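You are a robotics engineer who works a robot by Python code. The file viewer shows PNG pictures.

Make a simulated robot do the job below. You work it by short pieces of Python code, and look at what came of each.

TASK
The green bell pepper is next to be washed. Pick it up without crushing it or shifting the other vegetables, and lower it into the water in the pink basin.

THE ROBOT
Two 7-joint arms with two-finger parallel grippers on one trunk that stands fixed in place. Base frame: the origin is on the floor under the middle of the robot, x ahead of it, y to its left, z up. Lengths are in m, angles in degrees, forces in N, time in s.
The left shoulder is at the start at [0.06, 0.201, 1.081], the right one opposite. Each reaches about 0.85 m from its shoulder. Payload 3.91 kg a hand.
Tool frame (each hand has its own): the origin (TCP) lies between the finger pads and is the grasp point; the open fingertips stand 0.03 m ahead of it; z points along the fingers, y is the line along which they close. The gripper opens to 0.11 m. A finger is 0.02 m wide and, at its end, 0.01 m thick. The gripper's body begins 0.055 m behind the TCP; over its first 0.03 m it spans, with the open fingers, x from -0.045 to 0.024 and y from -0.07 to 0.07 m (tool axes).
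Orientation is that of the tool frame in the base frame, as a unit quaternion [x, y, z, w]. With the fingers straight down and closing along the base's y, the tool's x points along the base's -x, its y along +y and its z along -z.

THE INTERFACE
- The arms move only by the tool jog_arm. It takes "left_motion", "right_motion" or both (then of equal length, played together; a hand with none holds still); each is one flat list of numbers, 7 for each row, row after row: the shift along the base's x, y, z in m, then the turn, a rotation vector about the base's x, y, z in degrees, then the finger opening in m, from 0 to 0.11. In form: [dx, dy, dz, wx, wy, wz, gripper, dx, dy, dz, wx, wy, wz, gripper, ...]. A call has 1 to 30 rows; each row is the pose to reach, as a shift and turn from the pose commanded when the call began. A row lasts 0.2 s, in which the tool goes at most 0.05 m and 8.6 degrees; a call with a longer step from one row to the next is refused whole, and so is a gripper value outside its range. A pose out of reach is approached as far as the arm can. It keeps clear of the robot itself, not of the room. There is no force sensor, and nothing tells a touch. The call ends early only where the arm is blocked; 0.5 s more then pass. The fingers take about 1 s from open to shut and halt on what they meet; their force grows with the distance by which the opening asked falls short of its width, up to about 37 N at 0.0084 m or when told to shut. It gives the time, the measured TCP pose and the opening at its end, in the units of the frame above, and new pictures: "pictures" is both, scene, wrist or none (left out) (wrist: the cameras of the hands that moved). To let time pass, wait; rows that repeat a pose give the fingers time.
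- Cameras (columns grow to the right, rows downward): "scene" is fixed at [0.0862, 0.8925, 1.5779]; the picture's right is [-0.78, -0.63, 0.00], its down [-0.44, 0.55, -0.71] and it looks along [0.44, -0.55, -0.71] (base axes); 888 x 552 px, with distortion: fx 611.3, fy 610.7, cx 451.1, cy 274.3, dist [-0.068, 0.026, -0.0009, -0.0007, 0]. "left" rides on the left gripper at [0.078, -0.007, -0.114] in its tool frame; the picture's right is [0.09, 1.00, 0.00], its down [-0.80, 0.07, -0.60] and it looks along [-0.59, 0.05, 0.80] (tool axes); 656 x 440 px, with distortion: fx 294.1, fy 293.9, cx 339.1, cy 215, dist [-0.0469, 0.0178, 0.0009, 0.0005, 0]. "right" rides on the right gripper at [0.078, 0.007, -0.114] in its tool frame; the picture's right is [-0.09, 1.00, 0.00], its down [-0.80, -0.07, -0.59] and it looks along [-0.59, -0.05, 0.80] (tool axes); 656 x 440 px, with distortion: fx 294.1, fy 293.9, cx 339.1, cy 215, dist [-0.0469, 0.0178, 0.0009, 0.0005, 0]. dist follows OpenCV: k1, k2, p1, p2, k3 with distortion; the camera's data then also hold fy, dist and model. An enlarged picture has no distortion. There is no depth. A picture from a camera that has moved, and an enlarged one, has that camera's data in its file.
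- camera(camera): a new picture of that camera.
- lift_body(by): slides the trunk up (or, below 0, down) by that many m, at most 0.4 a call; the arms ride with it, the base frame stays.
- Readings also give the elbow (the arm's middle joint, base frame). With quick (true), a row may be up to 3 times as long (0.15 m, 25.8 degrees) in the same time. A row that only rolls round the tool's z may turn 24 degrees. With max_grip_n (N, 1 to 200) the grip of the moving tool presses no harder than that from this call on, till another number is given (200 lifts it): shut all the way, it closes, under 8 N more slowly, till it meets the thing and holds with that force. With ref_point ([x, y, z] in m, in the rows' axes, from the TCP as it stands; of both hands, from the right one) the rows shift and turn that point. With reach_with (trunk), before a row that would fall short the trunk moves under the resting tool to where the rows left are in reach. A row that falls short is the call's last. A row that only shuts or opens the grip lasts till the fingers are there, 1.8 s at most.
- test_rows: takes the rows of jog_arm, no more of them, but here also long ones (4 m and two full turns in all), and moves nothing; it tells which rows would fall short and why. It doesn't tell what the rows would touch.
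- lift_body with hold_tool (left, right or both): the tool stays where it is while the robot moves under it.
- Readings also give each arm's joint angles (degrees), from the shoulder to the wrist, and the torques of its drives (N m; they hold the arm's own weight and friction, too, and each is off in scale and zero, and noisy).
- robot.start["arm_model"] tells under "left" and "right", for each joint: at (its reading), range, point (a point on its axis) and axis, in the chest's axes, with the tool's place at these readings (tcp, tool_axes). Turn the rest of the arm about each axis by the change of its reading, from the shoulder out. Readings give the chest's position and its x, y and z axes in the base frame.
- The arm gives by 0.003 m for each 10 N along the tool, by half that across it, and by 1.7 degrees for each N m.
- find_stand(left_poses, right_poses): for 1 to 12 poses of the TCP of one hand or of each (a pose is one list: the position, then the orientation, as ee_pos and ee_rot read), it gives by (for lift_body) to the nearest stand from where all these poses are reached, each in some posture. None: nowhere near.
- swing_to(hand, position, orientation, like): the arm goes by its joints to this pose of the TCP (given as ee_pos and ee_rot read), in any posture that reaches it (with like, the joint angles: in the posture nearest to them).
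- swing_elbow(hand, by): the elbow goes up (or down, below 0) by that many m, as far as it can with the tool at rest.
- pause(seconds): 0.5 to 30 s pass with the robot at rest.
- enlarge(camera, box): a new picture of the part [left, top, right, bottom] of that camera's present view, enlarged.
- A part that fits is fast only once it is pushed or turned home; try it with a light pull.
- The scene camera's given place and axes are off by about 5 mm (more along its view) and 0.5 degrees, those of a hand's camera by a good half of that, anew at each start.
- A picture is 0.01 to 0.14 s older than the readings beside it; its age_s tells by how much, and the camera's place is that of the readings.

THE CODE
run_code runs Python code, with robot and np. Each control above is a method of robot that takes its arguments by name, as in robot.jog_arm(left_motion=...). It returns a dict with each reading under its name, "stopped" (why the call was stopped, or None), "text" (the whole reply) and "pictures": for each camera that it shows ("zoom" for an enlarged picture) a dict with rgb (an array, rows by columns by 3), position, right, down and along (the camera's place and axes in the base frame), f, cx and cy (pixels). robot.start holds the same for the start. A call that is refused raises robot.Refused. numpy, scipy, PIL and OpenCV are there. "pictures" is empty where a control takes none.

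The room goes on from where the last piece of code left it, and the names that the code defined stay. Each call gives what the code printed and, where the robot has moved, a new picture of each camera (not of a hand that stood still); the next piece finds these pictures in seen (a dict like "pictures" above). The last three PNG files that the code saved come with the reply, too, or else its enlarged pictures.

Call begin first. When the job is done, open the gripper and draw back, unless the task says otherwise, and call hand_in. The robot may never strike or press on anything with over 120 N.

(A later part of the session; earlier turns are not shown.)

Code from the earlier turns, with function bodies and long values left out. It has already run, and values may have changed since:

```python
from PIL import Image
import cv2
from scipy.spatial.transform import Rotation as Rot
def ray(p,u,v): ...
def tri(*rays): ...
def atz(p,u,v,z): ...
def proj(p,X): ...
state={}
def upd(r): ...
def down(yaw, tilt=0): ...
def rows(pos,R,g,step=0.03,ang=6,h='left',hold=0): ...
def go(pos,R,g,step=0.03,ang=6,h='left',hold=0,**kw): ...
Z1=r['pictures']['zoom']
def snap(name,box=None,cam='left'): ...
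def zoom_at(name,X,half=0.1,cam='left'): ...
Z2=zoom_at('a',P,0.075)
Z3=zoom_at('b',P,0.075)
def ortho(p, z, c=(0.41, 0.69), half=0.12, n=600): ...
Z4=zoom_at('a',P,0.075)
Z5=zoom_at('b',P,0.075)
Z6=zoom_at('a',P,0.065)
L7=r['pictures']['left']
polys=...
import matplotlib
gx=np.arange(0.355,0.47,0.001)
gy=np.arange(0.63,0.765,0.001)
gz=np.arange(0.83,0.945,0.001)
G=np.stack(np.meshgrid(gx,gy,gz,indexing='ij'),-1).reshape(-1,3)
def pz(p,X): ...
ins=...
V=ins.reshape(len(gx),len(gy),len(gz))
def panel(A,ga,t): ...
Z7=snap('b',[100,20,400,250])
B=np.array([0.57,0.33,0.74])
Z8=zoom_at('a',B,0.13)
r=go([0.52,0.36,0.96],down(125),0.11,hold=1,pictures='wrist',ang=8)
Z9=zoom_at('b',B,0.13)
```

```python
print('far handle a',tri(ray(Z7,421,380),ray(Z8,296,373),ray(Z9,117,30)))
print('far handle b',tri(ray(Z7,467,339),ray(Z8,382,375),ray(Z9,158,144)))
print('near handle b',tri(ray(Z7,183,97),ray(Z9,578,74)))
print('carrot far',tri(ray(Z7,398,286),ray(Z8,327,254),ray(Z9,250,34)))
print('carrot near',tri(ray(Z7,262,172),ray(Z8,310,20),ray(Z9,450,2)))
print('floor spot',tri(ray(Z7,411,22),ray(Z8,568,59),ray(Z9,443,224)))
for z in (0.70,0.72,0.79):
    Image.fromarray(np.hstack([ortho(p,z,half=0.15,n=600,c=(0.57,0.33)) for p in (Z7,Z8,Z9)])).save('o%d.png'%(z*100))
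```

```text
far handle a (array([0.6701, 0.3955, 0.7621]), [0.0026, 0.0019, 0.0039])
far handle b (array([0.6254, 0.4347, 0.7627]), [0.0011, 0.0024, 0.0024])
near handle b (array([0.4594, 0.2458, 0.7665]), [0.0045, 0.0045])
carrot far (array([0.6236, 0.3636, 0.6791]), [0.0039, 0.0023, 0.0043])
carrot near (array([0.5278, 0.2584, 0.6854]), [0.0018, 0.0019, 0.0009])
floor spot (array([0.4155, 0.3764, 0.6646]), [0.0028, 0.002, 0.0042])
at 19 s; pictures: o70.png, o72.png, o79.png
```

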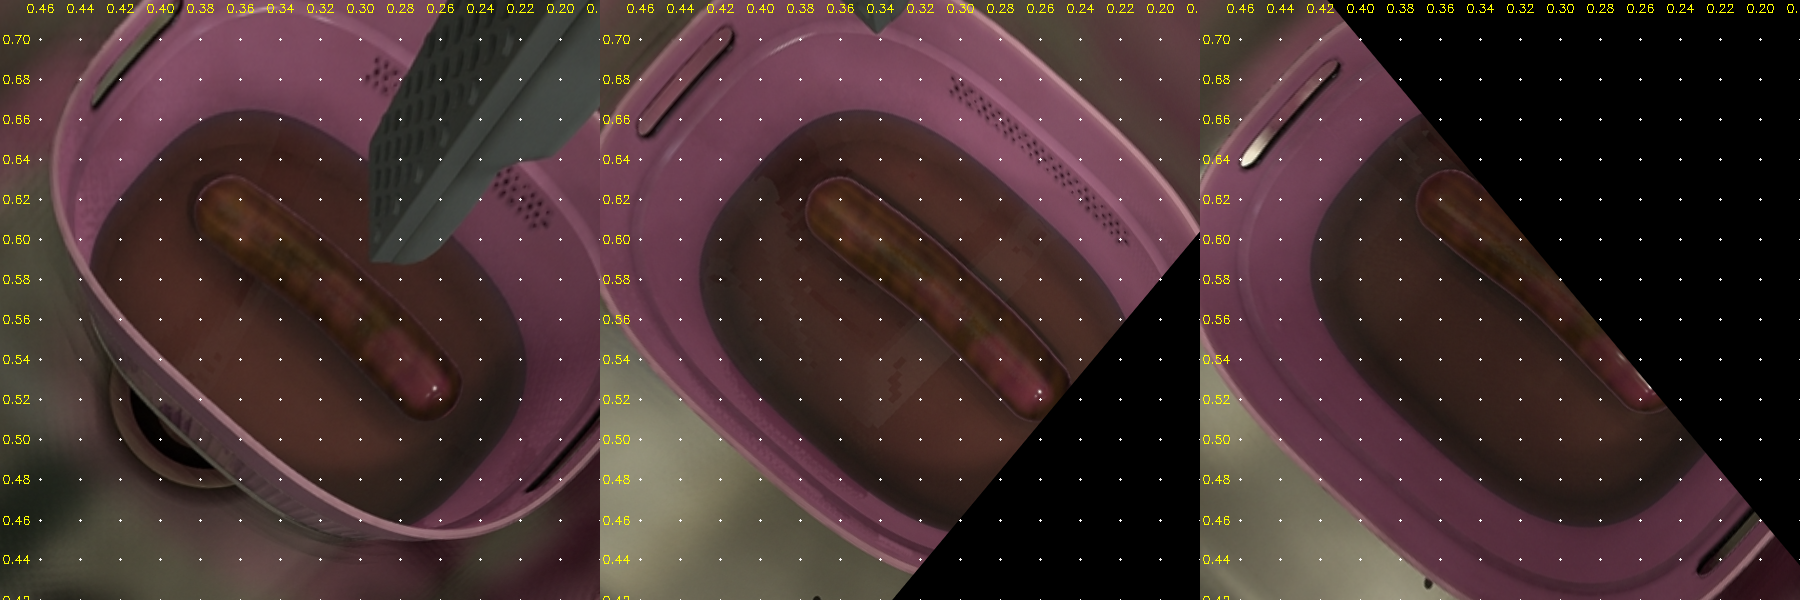

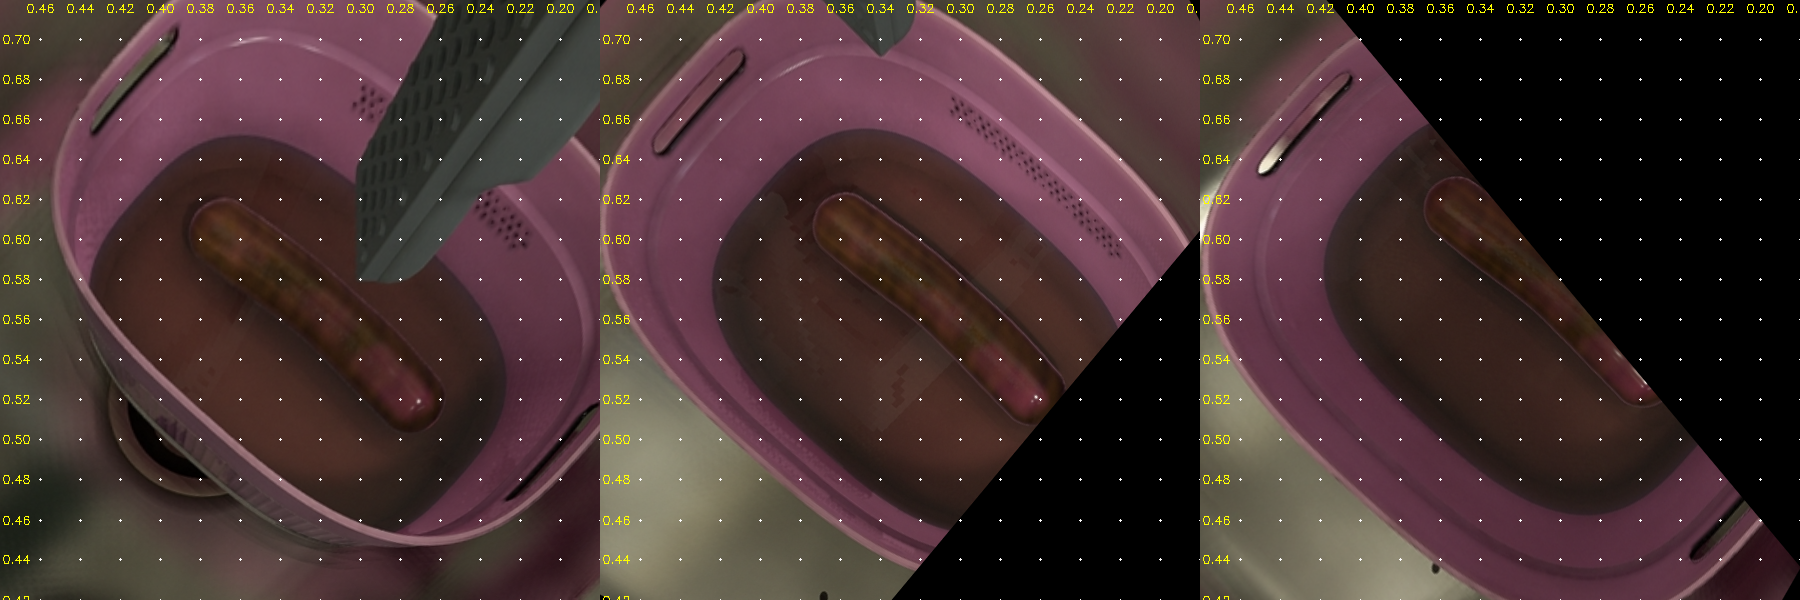

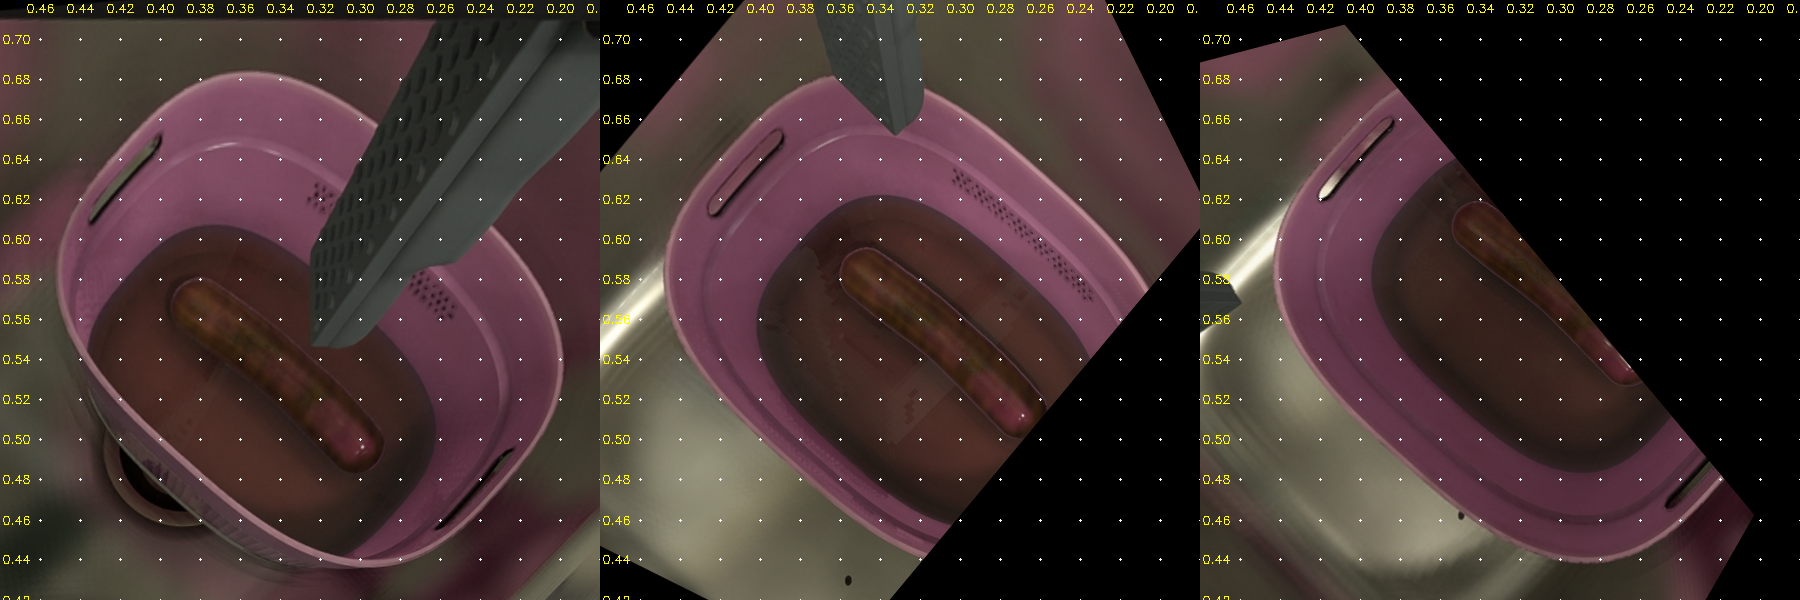

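```python
r=go([0.47,0.47,1.02],down(80),0.11,ang=8)
u=np.array([np.cos(np.radians(10)),-np.sin(np.radians(10)),0]);v=np.array([-u[1],u[0],0])
Gp=0.286*u+0.770*v; print(Gp)
r=go(Gp+[0,0,0.99],down(80),0.09,hold=3)
def overlay(p,name,zs=(0.89,),w=0.09,th=0.012,at=None):
    im=p['rgb'].copy(); pos,R,ww=state['left']
    for s in (-1,1):
        c=np.array([[x,s*y,0.03] for x,y in ((-0.01,ww/2),(0.01,ww/2),(0.01,ww/2+0.01),(-0.01,ww/2+0.01))])
        cv2.polylines(im,[proj(p,pos+R.apply(c)).round().astype(np.int32)],True,(255,0,0),1)
        c=np.array([[x,s*y,0.0] for x,y in ((-0.01,w/2),(0.01,w/2),(0.01,w/2+th),(-0.01,w/2+th))])
        for z,col in zip(zs,[(255,255,0),(0,255,255)]):
            X=(pos if at is None else at)+R.apply(c);X[:,2]=z
            cv2.polylines(im,[proj(p,X).round().astype(np.int32)],True,col,1)
    Image.fromarray(im).save(name+'.png')
Za=snap('a',[200,20,500,230]);overlay(Za,'a',zs=(0.89,0.872))
overlay(Z4,'b',zs=(0.89,0.872));overlay(Z5,'c',zs=(0.89,0.872))
```

```text
t 20.3 pos [0.4699, 0.4675, 1.0208] err [-0.0001 -0.0025  0.0008] rot err [-0.1  0.1 -0.4] w 0.1101 q [20.4, 26.6, -8.4, 77.4, -15.2, 67.4, 56.8] tau [-4.93, -10.34, 0.9, -6.19, -0.02, 0.05, 0.03] elbow [0.2036, 0.3572, 1.3479]
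[0.41536411 0.70863859 0.        ]
t 22.8 pos [0.4152, 0.7061, 0.9913] err [-0.0002 -0.0025  0.0013] rot err [-0.1  0.2 -0.4] w 0.09 q [48.2, 48.1, -8.8, 31.5, -5.3, 84.5, 26.3] tau [-5.29, -15.02, -0.44, -6.51, -0.15, 0.05, 0.09] elbow [0.2285, 0.4533, 1.2266]
at 23 s; pictures: scene, left, a.png, b.png, c.png
```

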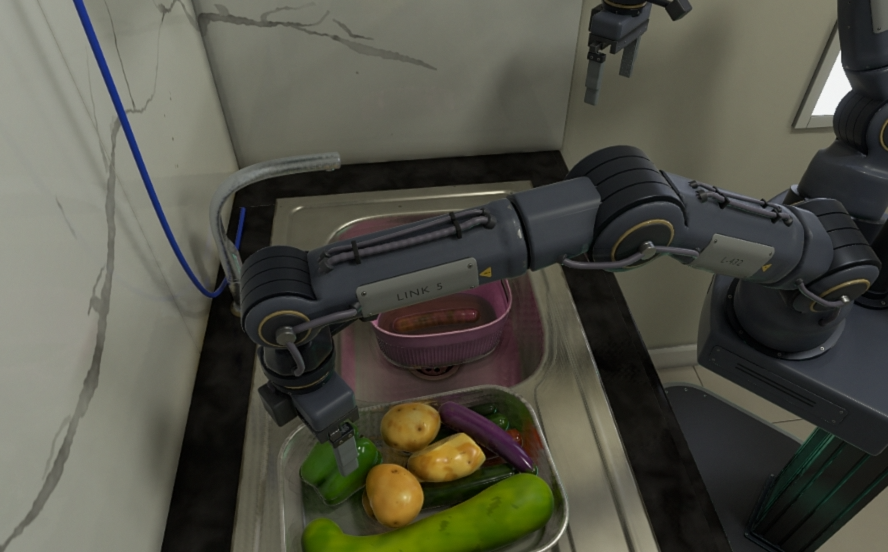

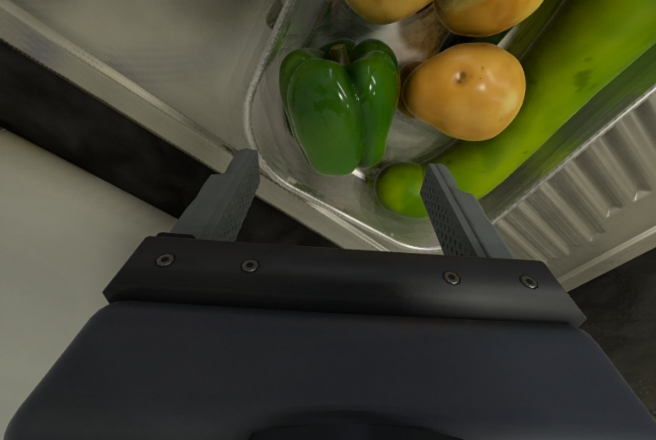

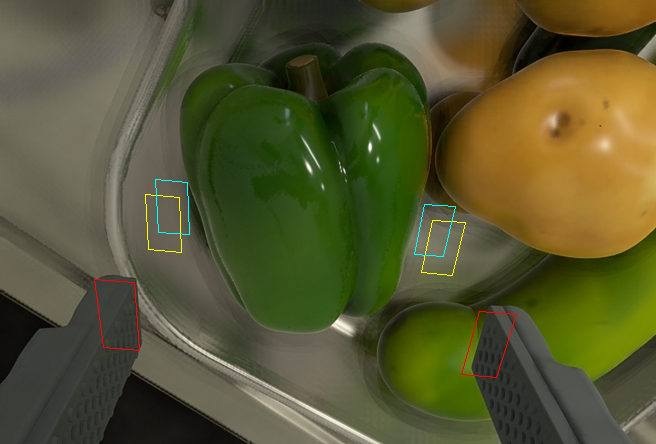

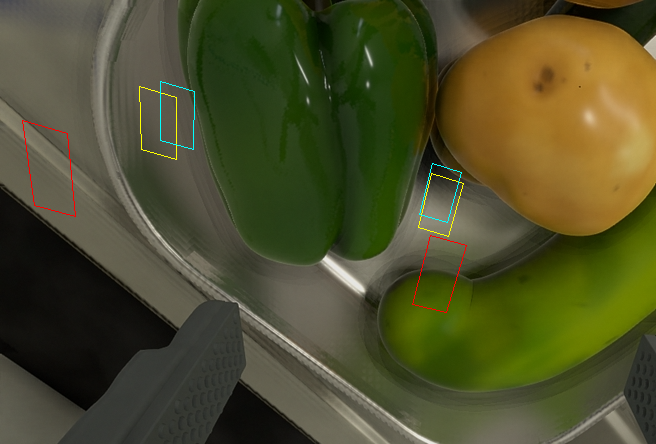

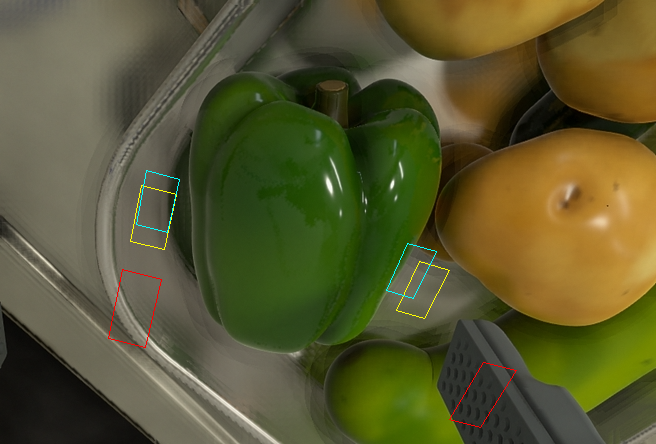

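```python
Gp=0.2868*u+0.770*v
r=go(Gp+[0,0,0.945],down(80),0.09,step=0.012,hold=2)
Za=snap('a',[170,30,510,260]);overlay(Za,'a',zs=(0.89,0.872))
snap('b',[260,360,480,552],'scene');
```

```text
t 24.1 pos [0.4156, 0.7083, 0.9462] err [-0.0006 -0.0002  0.0012] rot err [-0.1  0.2 -0.4] w 0.09 q [49.1, 50.8, -8.8, 34.4, -5.0, 78.9, 26.2] tau [-5.12, -15.65, -0.37, -6.34, -0.11, 0.08, 0.04] elbow [0.2312, 0.4595, 1.2127]
at 24 s; pictures: scene, left, a.png, b.png
```

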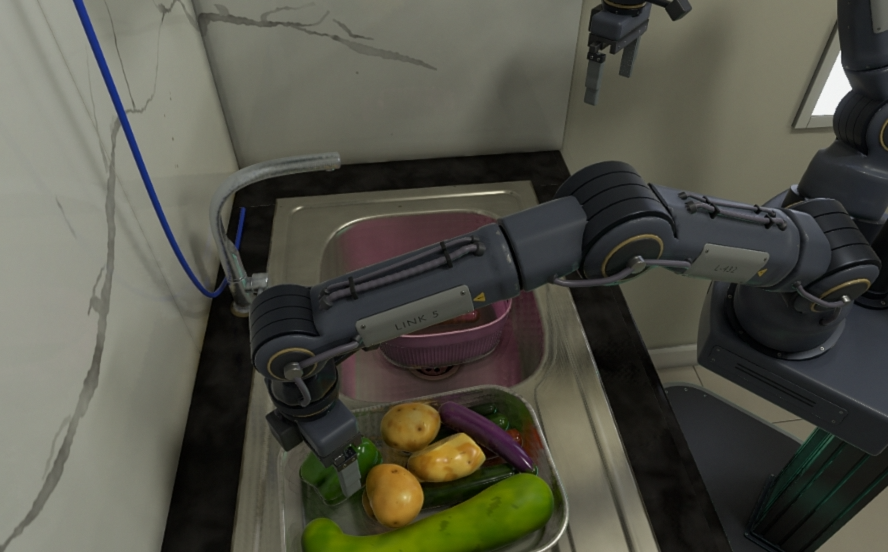

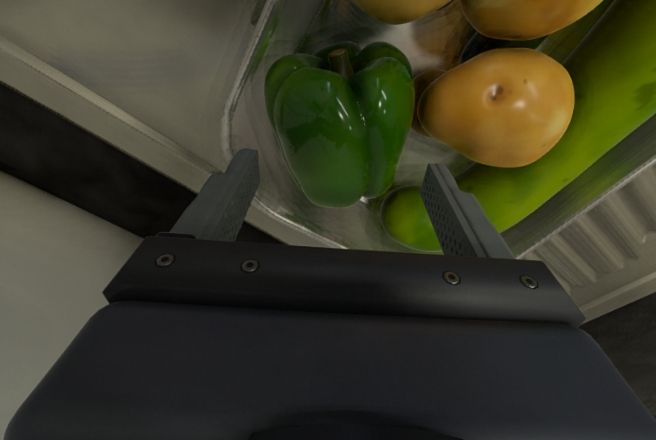

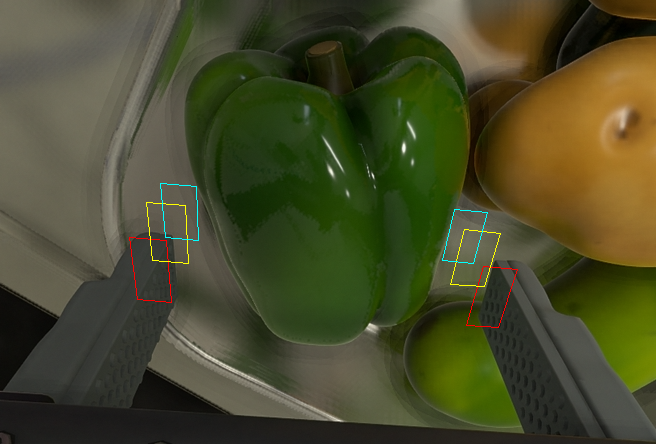

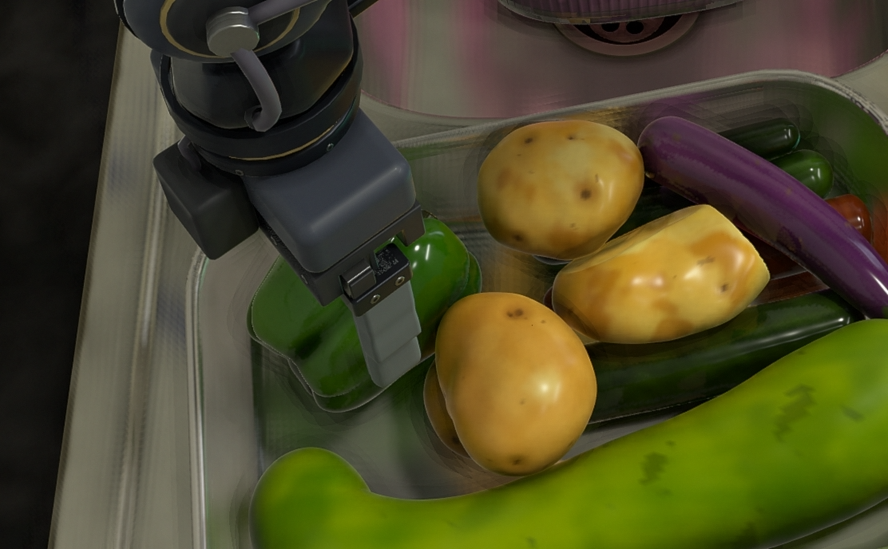

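```python
r=go(Gp+[0,0,0.92],down(80),0.09,step=0.006,hold=2)
Za=snap('a',[170,30,510,260]);overlay(Za,'a',zs=(0.872,))
snap('b',[260,360,480,552],'scene');
```

```text
t 25.6 pos [0.4158, 0.7078, 0.9219] err [-0.0004 -0.0007  0.0019] rot err [-0.1  0.1 -0.4] w 0.0897 q [49.5, 52.4, -8.8, 35.8, -4.8, 75.8, 26.3] tau [-4.71, -14.47, -0.07, -6.56, -0.02, -0.11, 0.05] elbow [0.2339, 0.4628, 1.2059]
at 26 s; pictures: scene, left, a.png, b.png
```

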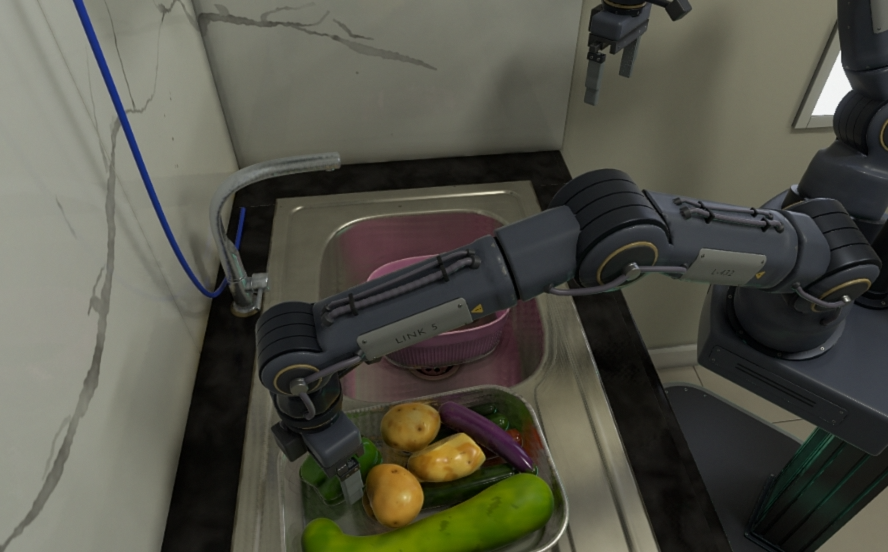

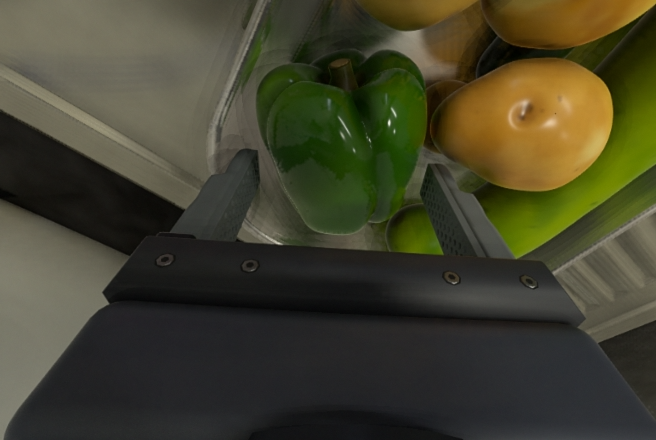

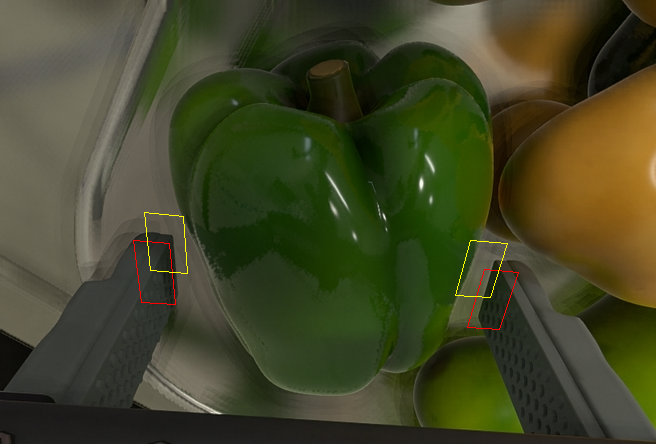

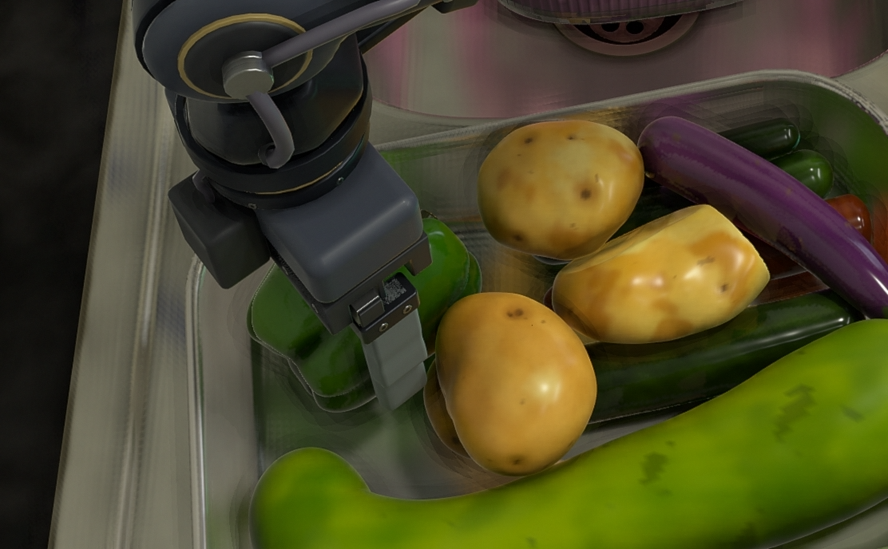

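```python
r=go(Gp+[0,0,0.92],down(80),0.086,hold=2)
r=go(Gp+[0,0,0.899],down(80),0.086,step=0.004,hold=2)
Za=snap('a',[170,30,510,260])
Sb=snap('b',[260,360,480,552],'scene');
```

```text
t 26.6 pos [0.4163, 0.708, 0.9214] err [ 0.0001 -0.0005  0.0014] rot err [-0.   0.4 -0.1] w 0.0861 q [49.3, 52.7, -9.0, 35.4, -5.0, 76.1, 26.7] tau [-5.5, -15.7, -0.42, -6.19, -0.11, 0.07, 0.07] elbow [0.2356, 0.4634, 1.2069]
t 28.2 pos [0.4148, 0.7091, 0.9039] err [-0.0014  0.0006  0.0049] rot err [ 0.1 -0.3 -0.1] w 0.0855 q [50.1, 53.6, -8.7, 36.7, -4.5, 73.4, 26.2] tau [-5.79, -12.04, 0.31, -5.42, 0.2, -0.33, 0.08] elbow [0.2355, 0.4655, 1.1999]
at 28 s; pictures: scene, left, a.png, b.png
```

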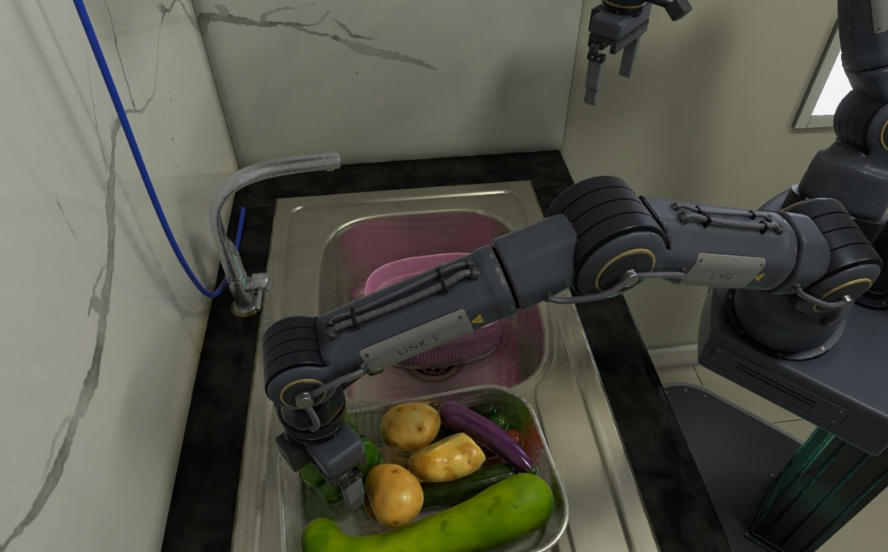

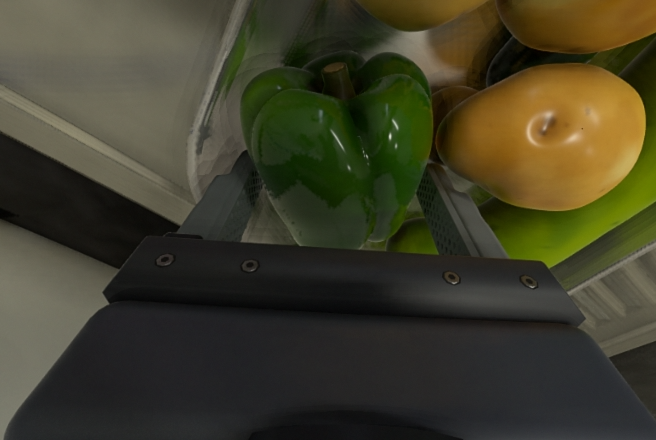

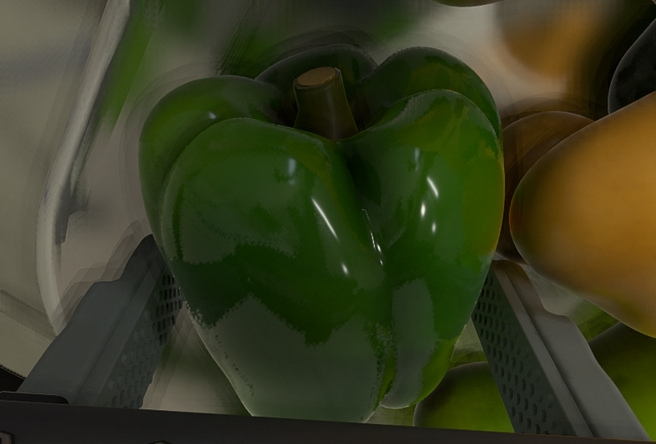

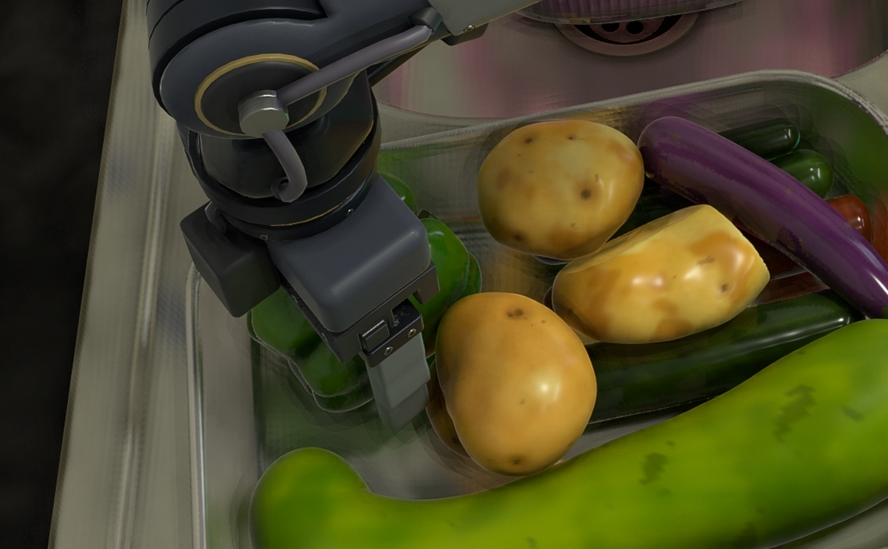

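```python
r=go(Gp+[-0.0005,0,0.903],down(80),0.082,step=0.004,hold=3,max_grip_n=7)
Za=snap('a',[170,30,510,260])
```

```text
t 29.3 pos [0.4151, 0.7086, 0.9041] err [-0.0006  0.0001  0.0011] rot err [-0.   0.6 -0.2] w 0.0836 q [49.8, 53.7, -9.0, 36.4, -4.8, 74.0, 26.4] tau [-6.52, -15.54, 0.12, -7.48, 0.13, -0.16, 0.09] elbow [0.2357, 0.4646, 1.1952]
at 29 s; pictures: scene, a.png
```

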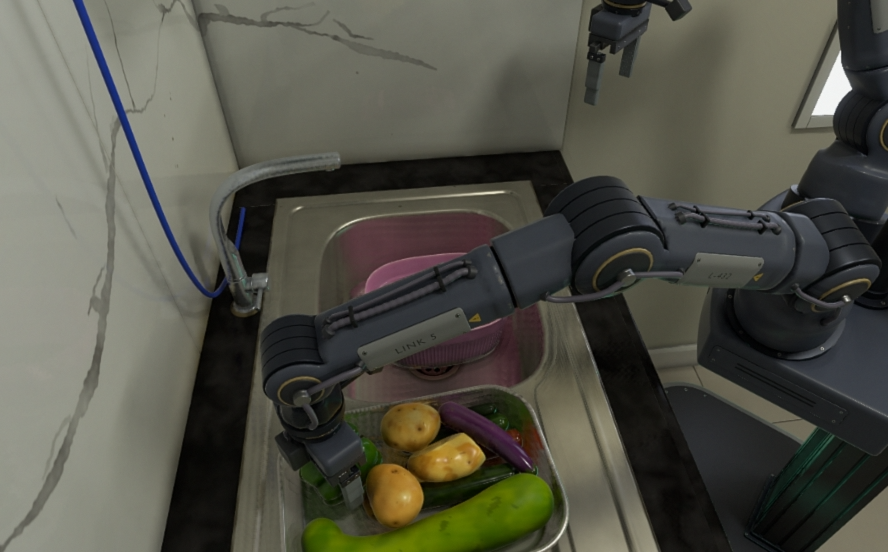

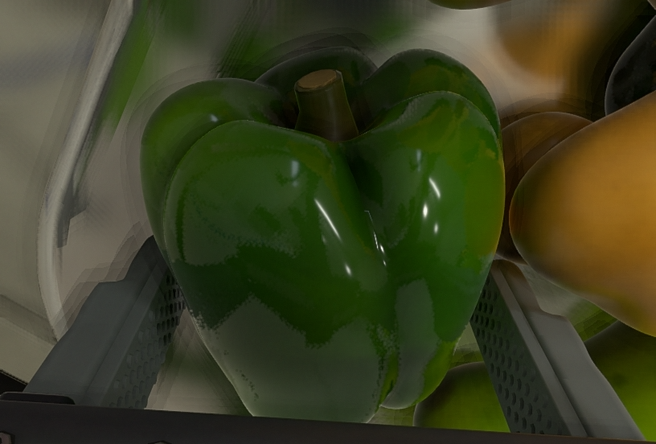

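```python
r=go(Gp+[-0.0005,0,0.903],down(80),0.07,hold=6,max_grip_n=7)
r=go(Gp+[-0.0005,0,0.903],down(80),0.0,hold=3,max_grip_n=7)
Zg=snap('a',[170,30,510,260])
snap('b',[260,360,480,552],'scene');
```

```text
t 31.5 pos [0.413, 0.7072, 0.9045] err [-0.0027 -0.0013  0.0015] rot err [ 0.1  0.2 -0.3] w 0.0742 q [49.9, 53.5, -8.9, 36.7, -4.8, 73.8, 26.2] tau [-4.61, -15.23, -0.54, -5.89, -0.22, 0.27, 0.03] elbow [0.2355, 0.4649, 1.2003]
t 32.5 pos [0.4129, 0.7071, 0.9045] err [-0.0028 -0.0014  0.0015] rot err [ 0.1  0.2 -0.3] w 0.0739 q [49.9, 53.5, -8.9, 36.7, -4.8, 73.8, 26.2] tau [-4.59, -14.78, -0.43, -6.18, -0.19, 0.26, 0.06] elbow [0.2355, 0.4649, 1.2003]
at 33 s; pictures: scene, left, a.png, b.png
```

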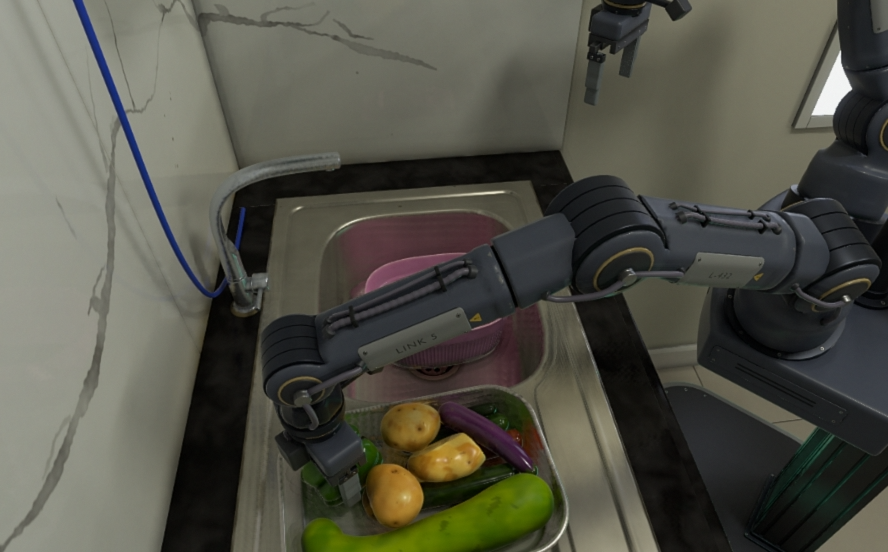

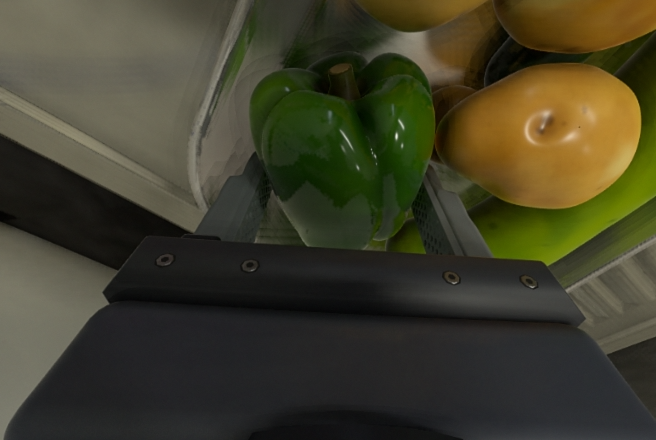

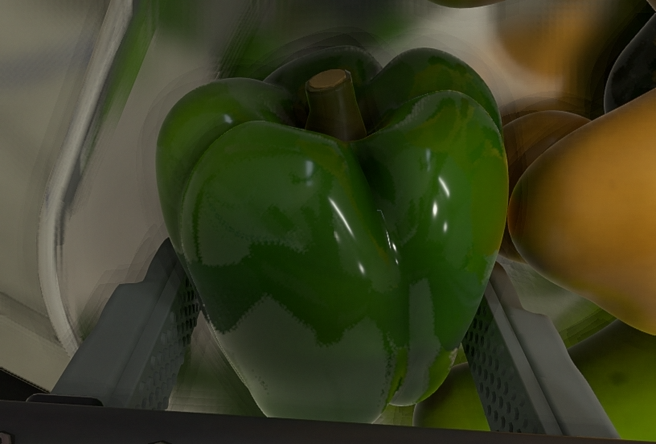

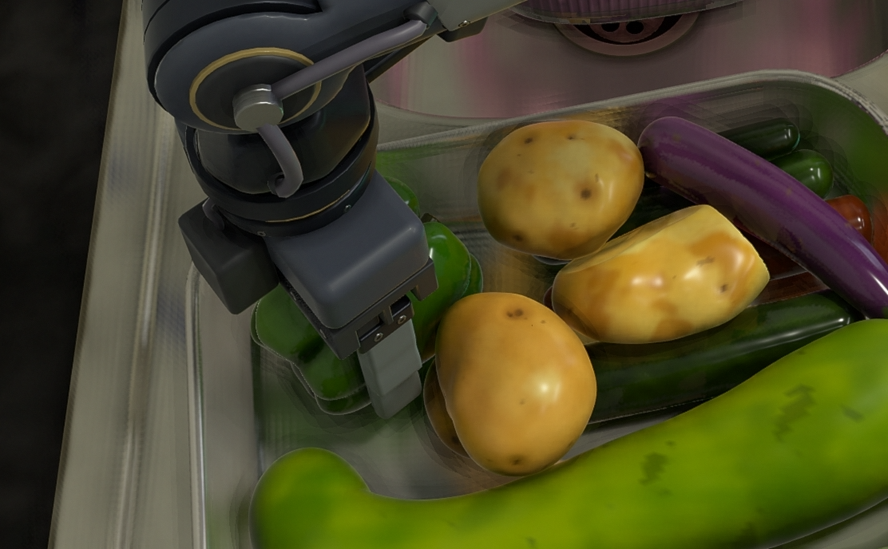

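```python
r=go(Gp+[0.003,0,0.911],down(80),0.0,step=0.003)
r=go(Gp+[0.006,0,0.925],down(80),0.0,step=0.004,hold=2)
Zh=snap('a',[170,30,510,260])
snap('b',[260,360,480,552],'scene');
```

```text
t 33.5 pos [0.4187, 0.7079, 0.9115] err [-0.0005 -0.0006  0.0005] rot err [ 0.1  0.2 -0.3] w 0.0739 q [49.4, 53.5, -9.0, 35.4, -4.9, 75.1, 26.6] tau [-5.09, -15.85, -0.39, -7.16, -0.07, 0.18, 0.02] elbow [0.2363, 0.4665, 1.2001]
t 35.0 pos [0.4209, 0.7081, 0.9252] err [-0.0013 -0.0004  0.0002] rot err [ 0.1  0.2 -0.3] w 0.0739 q [49.0, 53.0, -9.1, 34.2, -4.9, 77.0, 26.7] tau [-5.25, -16.26, -0.31, -6.95, -0.08, 0.12, 0.03] elbow [0.2361, 0.4612, 1.201]
at 35 s; pictures: scene, left, a.png, b.png
```

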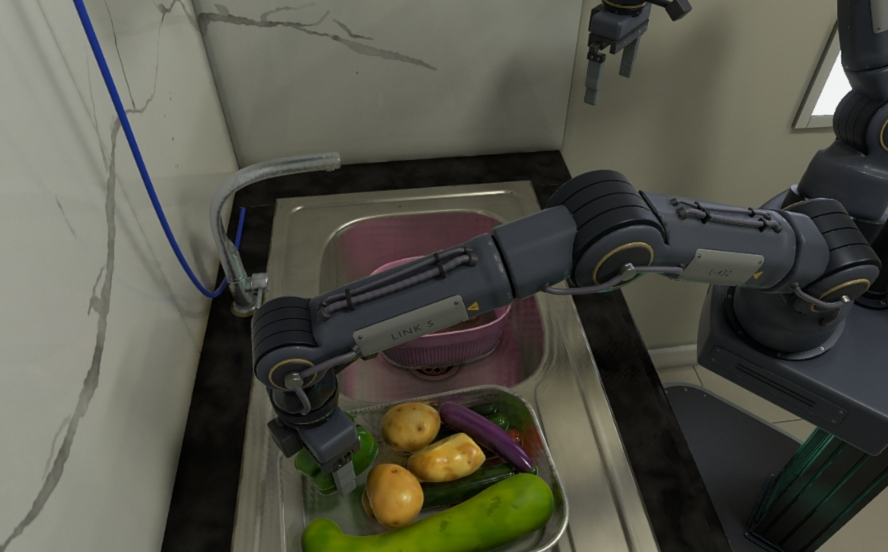

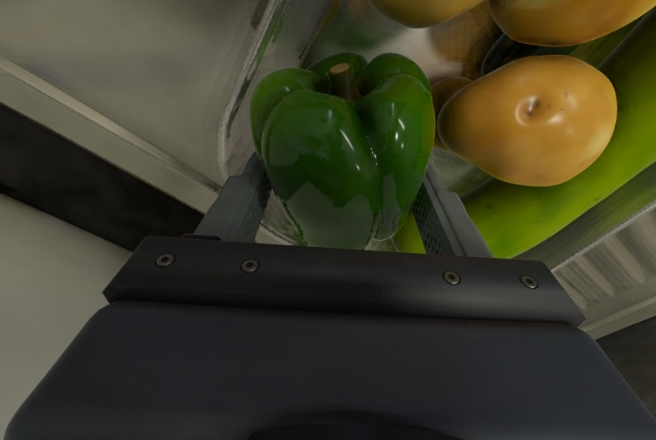

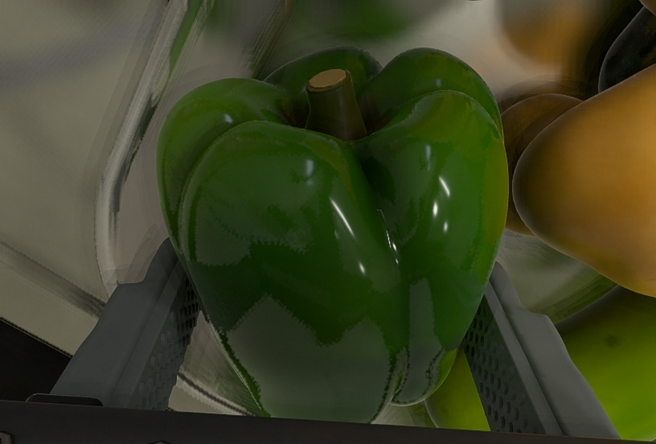

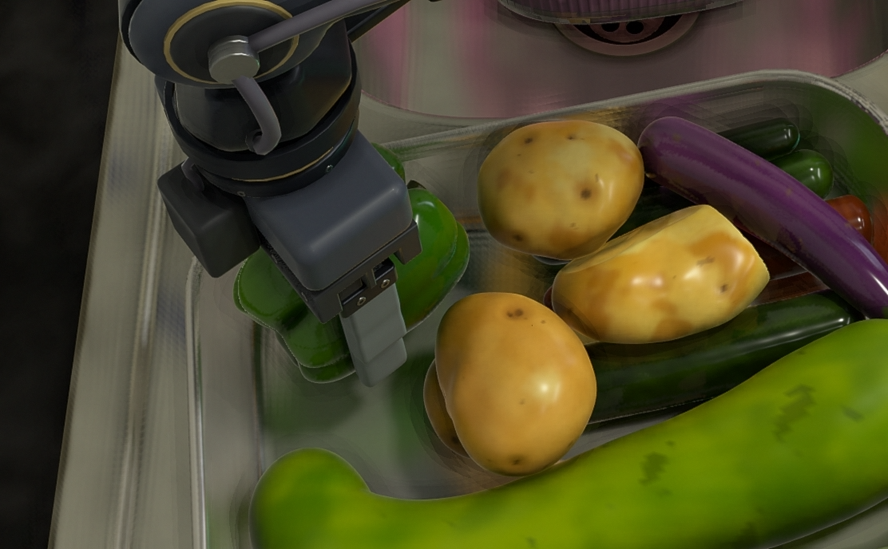

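```python
r=go(Gp+[0.006,0,1.0],down(80),0.0,step=0.01)
r=go([0.46,0.47,1.0],down(50),0.0,step=0.018,ang=4,hold=1)
Zh=snap('a',[170,30,510,260])
snap('b',[260,360,480,552],'scene');
```

```text
t 36.9 pos [0.4214, 0.7087, 1.0005] err [-0.0008  0.0002  0.0005] rot err [ 0.1  0.2 -0.3] w 0.0739 q [47.7, 50.0, -9.5, 26.4, -5.0, 87.8, 26.4] tau [-5.34, -16.05, -0.33, -7.32, -0.09, 0.17, 0.04] elbow [0.2317, 0.4549, 1.2215]
t 40.1 pos [0.4611, 0.4693, 1.0] err [ 0.0011 -0.0007  0.    ] rot err [ 0.1  0.3 -0.1] w 0.0739 q [25.0, 26.5, -3.4, 80.7, -18.2, 64.3, 28.7] tau [-4.53, -10.92, 1.15, -6.57, -0.04, 0.19, 0.02] elbow [0.1958, 0.3646, 1.3432]
at 40 s; pictures: scene, left, a.png, b.png
```

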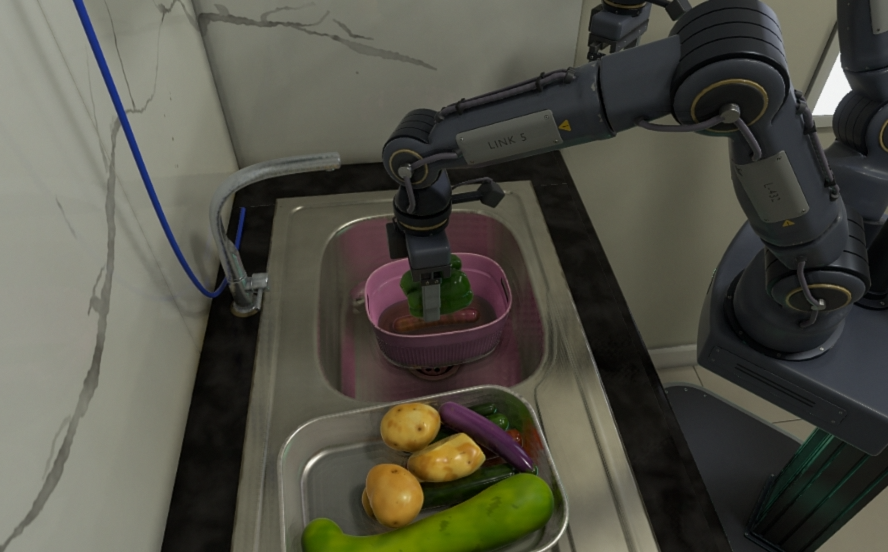

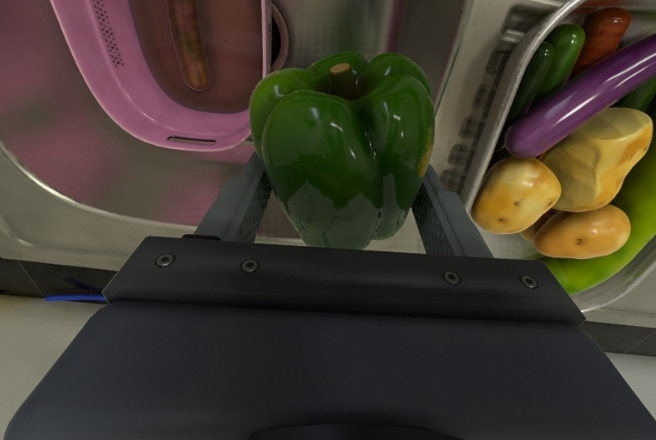

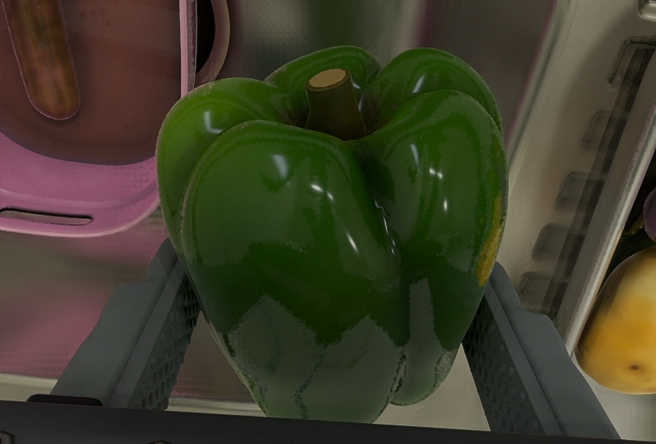

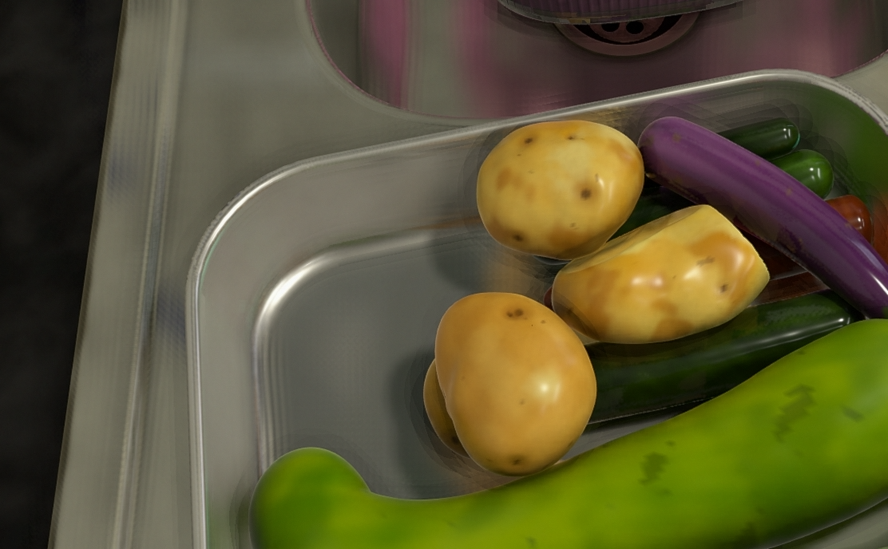

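```python
from scipy.optimize import least_squares
Zc=Zh
tracks={'stem':[(Z1,245,180),(Z2,290,128),(Z3,262,118),(Z5,332,86),(Z6,332,147),(L7,600,76)],
'spot':[(Z1,403,118),(Z2,565,44),(Z3,458,12),(Z4,546,76),(Z5,571,193),(Z6,591,287)],
'ha':[(Z7,421,380),(Z8,296,373),(Z9,117,30)],
'hb':[(Z7,467,339),(Z8,382,375),(Z9,158,144),(Zc,93,219)],
'nb':[(Z7,183,97),(Z9,578,74)],
'fs':[(Z7,411,22),(Z8,568,59),(Z9,443,224)]}
def fix(p,x):
    M=np.stack([p['right'],p['down'],p['along']],1); q=dict(p)
    q['position']=p['position']+M@x[:3]; M2=M@Rot.from_rotvec(x[3:]).as_matrix()
    q['right'],q['down'],q['along']=M2.T; return q
X0={k:tri(*[ray(*o) for o in t])[0] for k,t in tracks.items()}
def res(x):
    out=list(x[:3]/0.003*0.0007)+list(x[3:6]/np.radians(0.35)*0.0007)
    for i,(k,t) in enumerate(tracks.items()):
        X=x[6+3*i:9+3*i]
        for p,a,b in t:
            o,d=ray(fix(p,x[:6]),a,b); out+=list(np.cross(X-o,d))
    return np.array(out)
s=least_squares(res,np.r_[np.zeros(6),np.concatenate(list(X0.values()))],x_scale=0.01)
xc=s.x[:6];print(xc[:3],np.degrees(xc[3:]))
for k,t in tracks.items(): print(k,tri(*[ray(fix(p,xc),a,b) for p,a,b in t]))
Zs=[fix(p,xc) for p in (Z7,Z8,Z9)]
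print('carrot far',tri(ray(Zs[0],398,286),ray(Zs[1],327,254),ray(Zs[2],250,34)))
print('carrot near',tri(ray(Zs[0],262,172),ray(Zs[1],310,20),ray(Zs[2],450,2)))
for z in (0.68,0.70,0.785):
    Image.fromarray(np.hstack([ortho(p,z,half=0.15,n=600,c=(0.57,0.33)) for p in Zs])).save('o%d.png'%(z*100))
```

```text
[-0.00052596  0.00235308 -0.00144409] [-0.00501167 -0.50545897  0.00393927]
stem (array([0.4129, 0.651 , 0.8964]), [0.0013, 0.0001, 0.0006, 0.0014, 0.0006, 0.0011])
spot (array([0.3413, 0.6707, 0.9217]), [0.0011, 0.0005, 0.0008, 0.0007, 0.0011, 0.0011])
ha (array([0.6689, 0.3928, 0.7716]), [0.0002, 0.0008, 0.001])
hb (array([0.6253, 0.4315, 0.7713]), [0.0014, 0.0012, 0.0014, 0.0008])
nb (array([0.4604, 0.2469, 0.7731]), [0.0012, 0.0012])
fs (array([0.4187, 0.3755, 0.6718]), [0.0008, 0.0009, 0.0003])
carrot far (array([0.6237, 0.3616, 0.6891]), [0.0007, 0.0005, 0.0007])
carrot near (array([0.5289, 0.2585, 0.6943]), [0.0019, 0.0013, 0.0032])
at 40 s; pictures: o68.png, o70.png, o78.png
```

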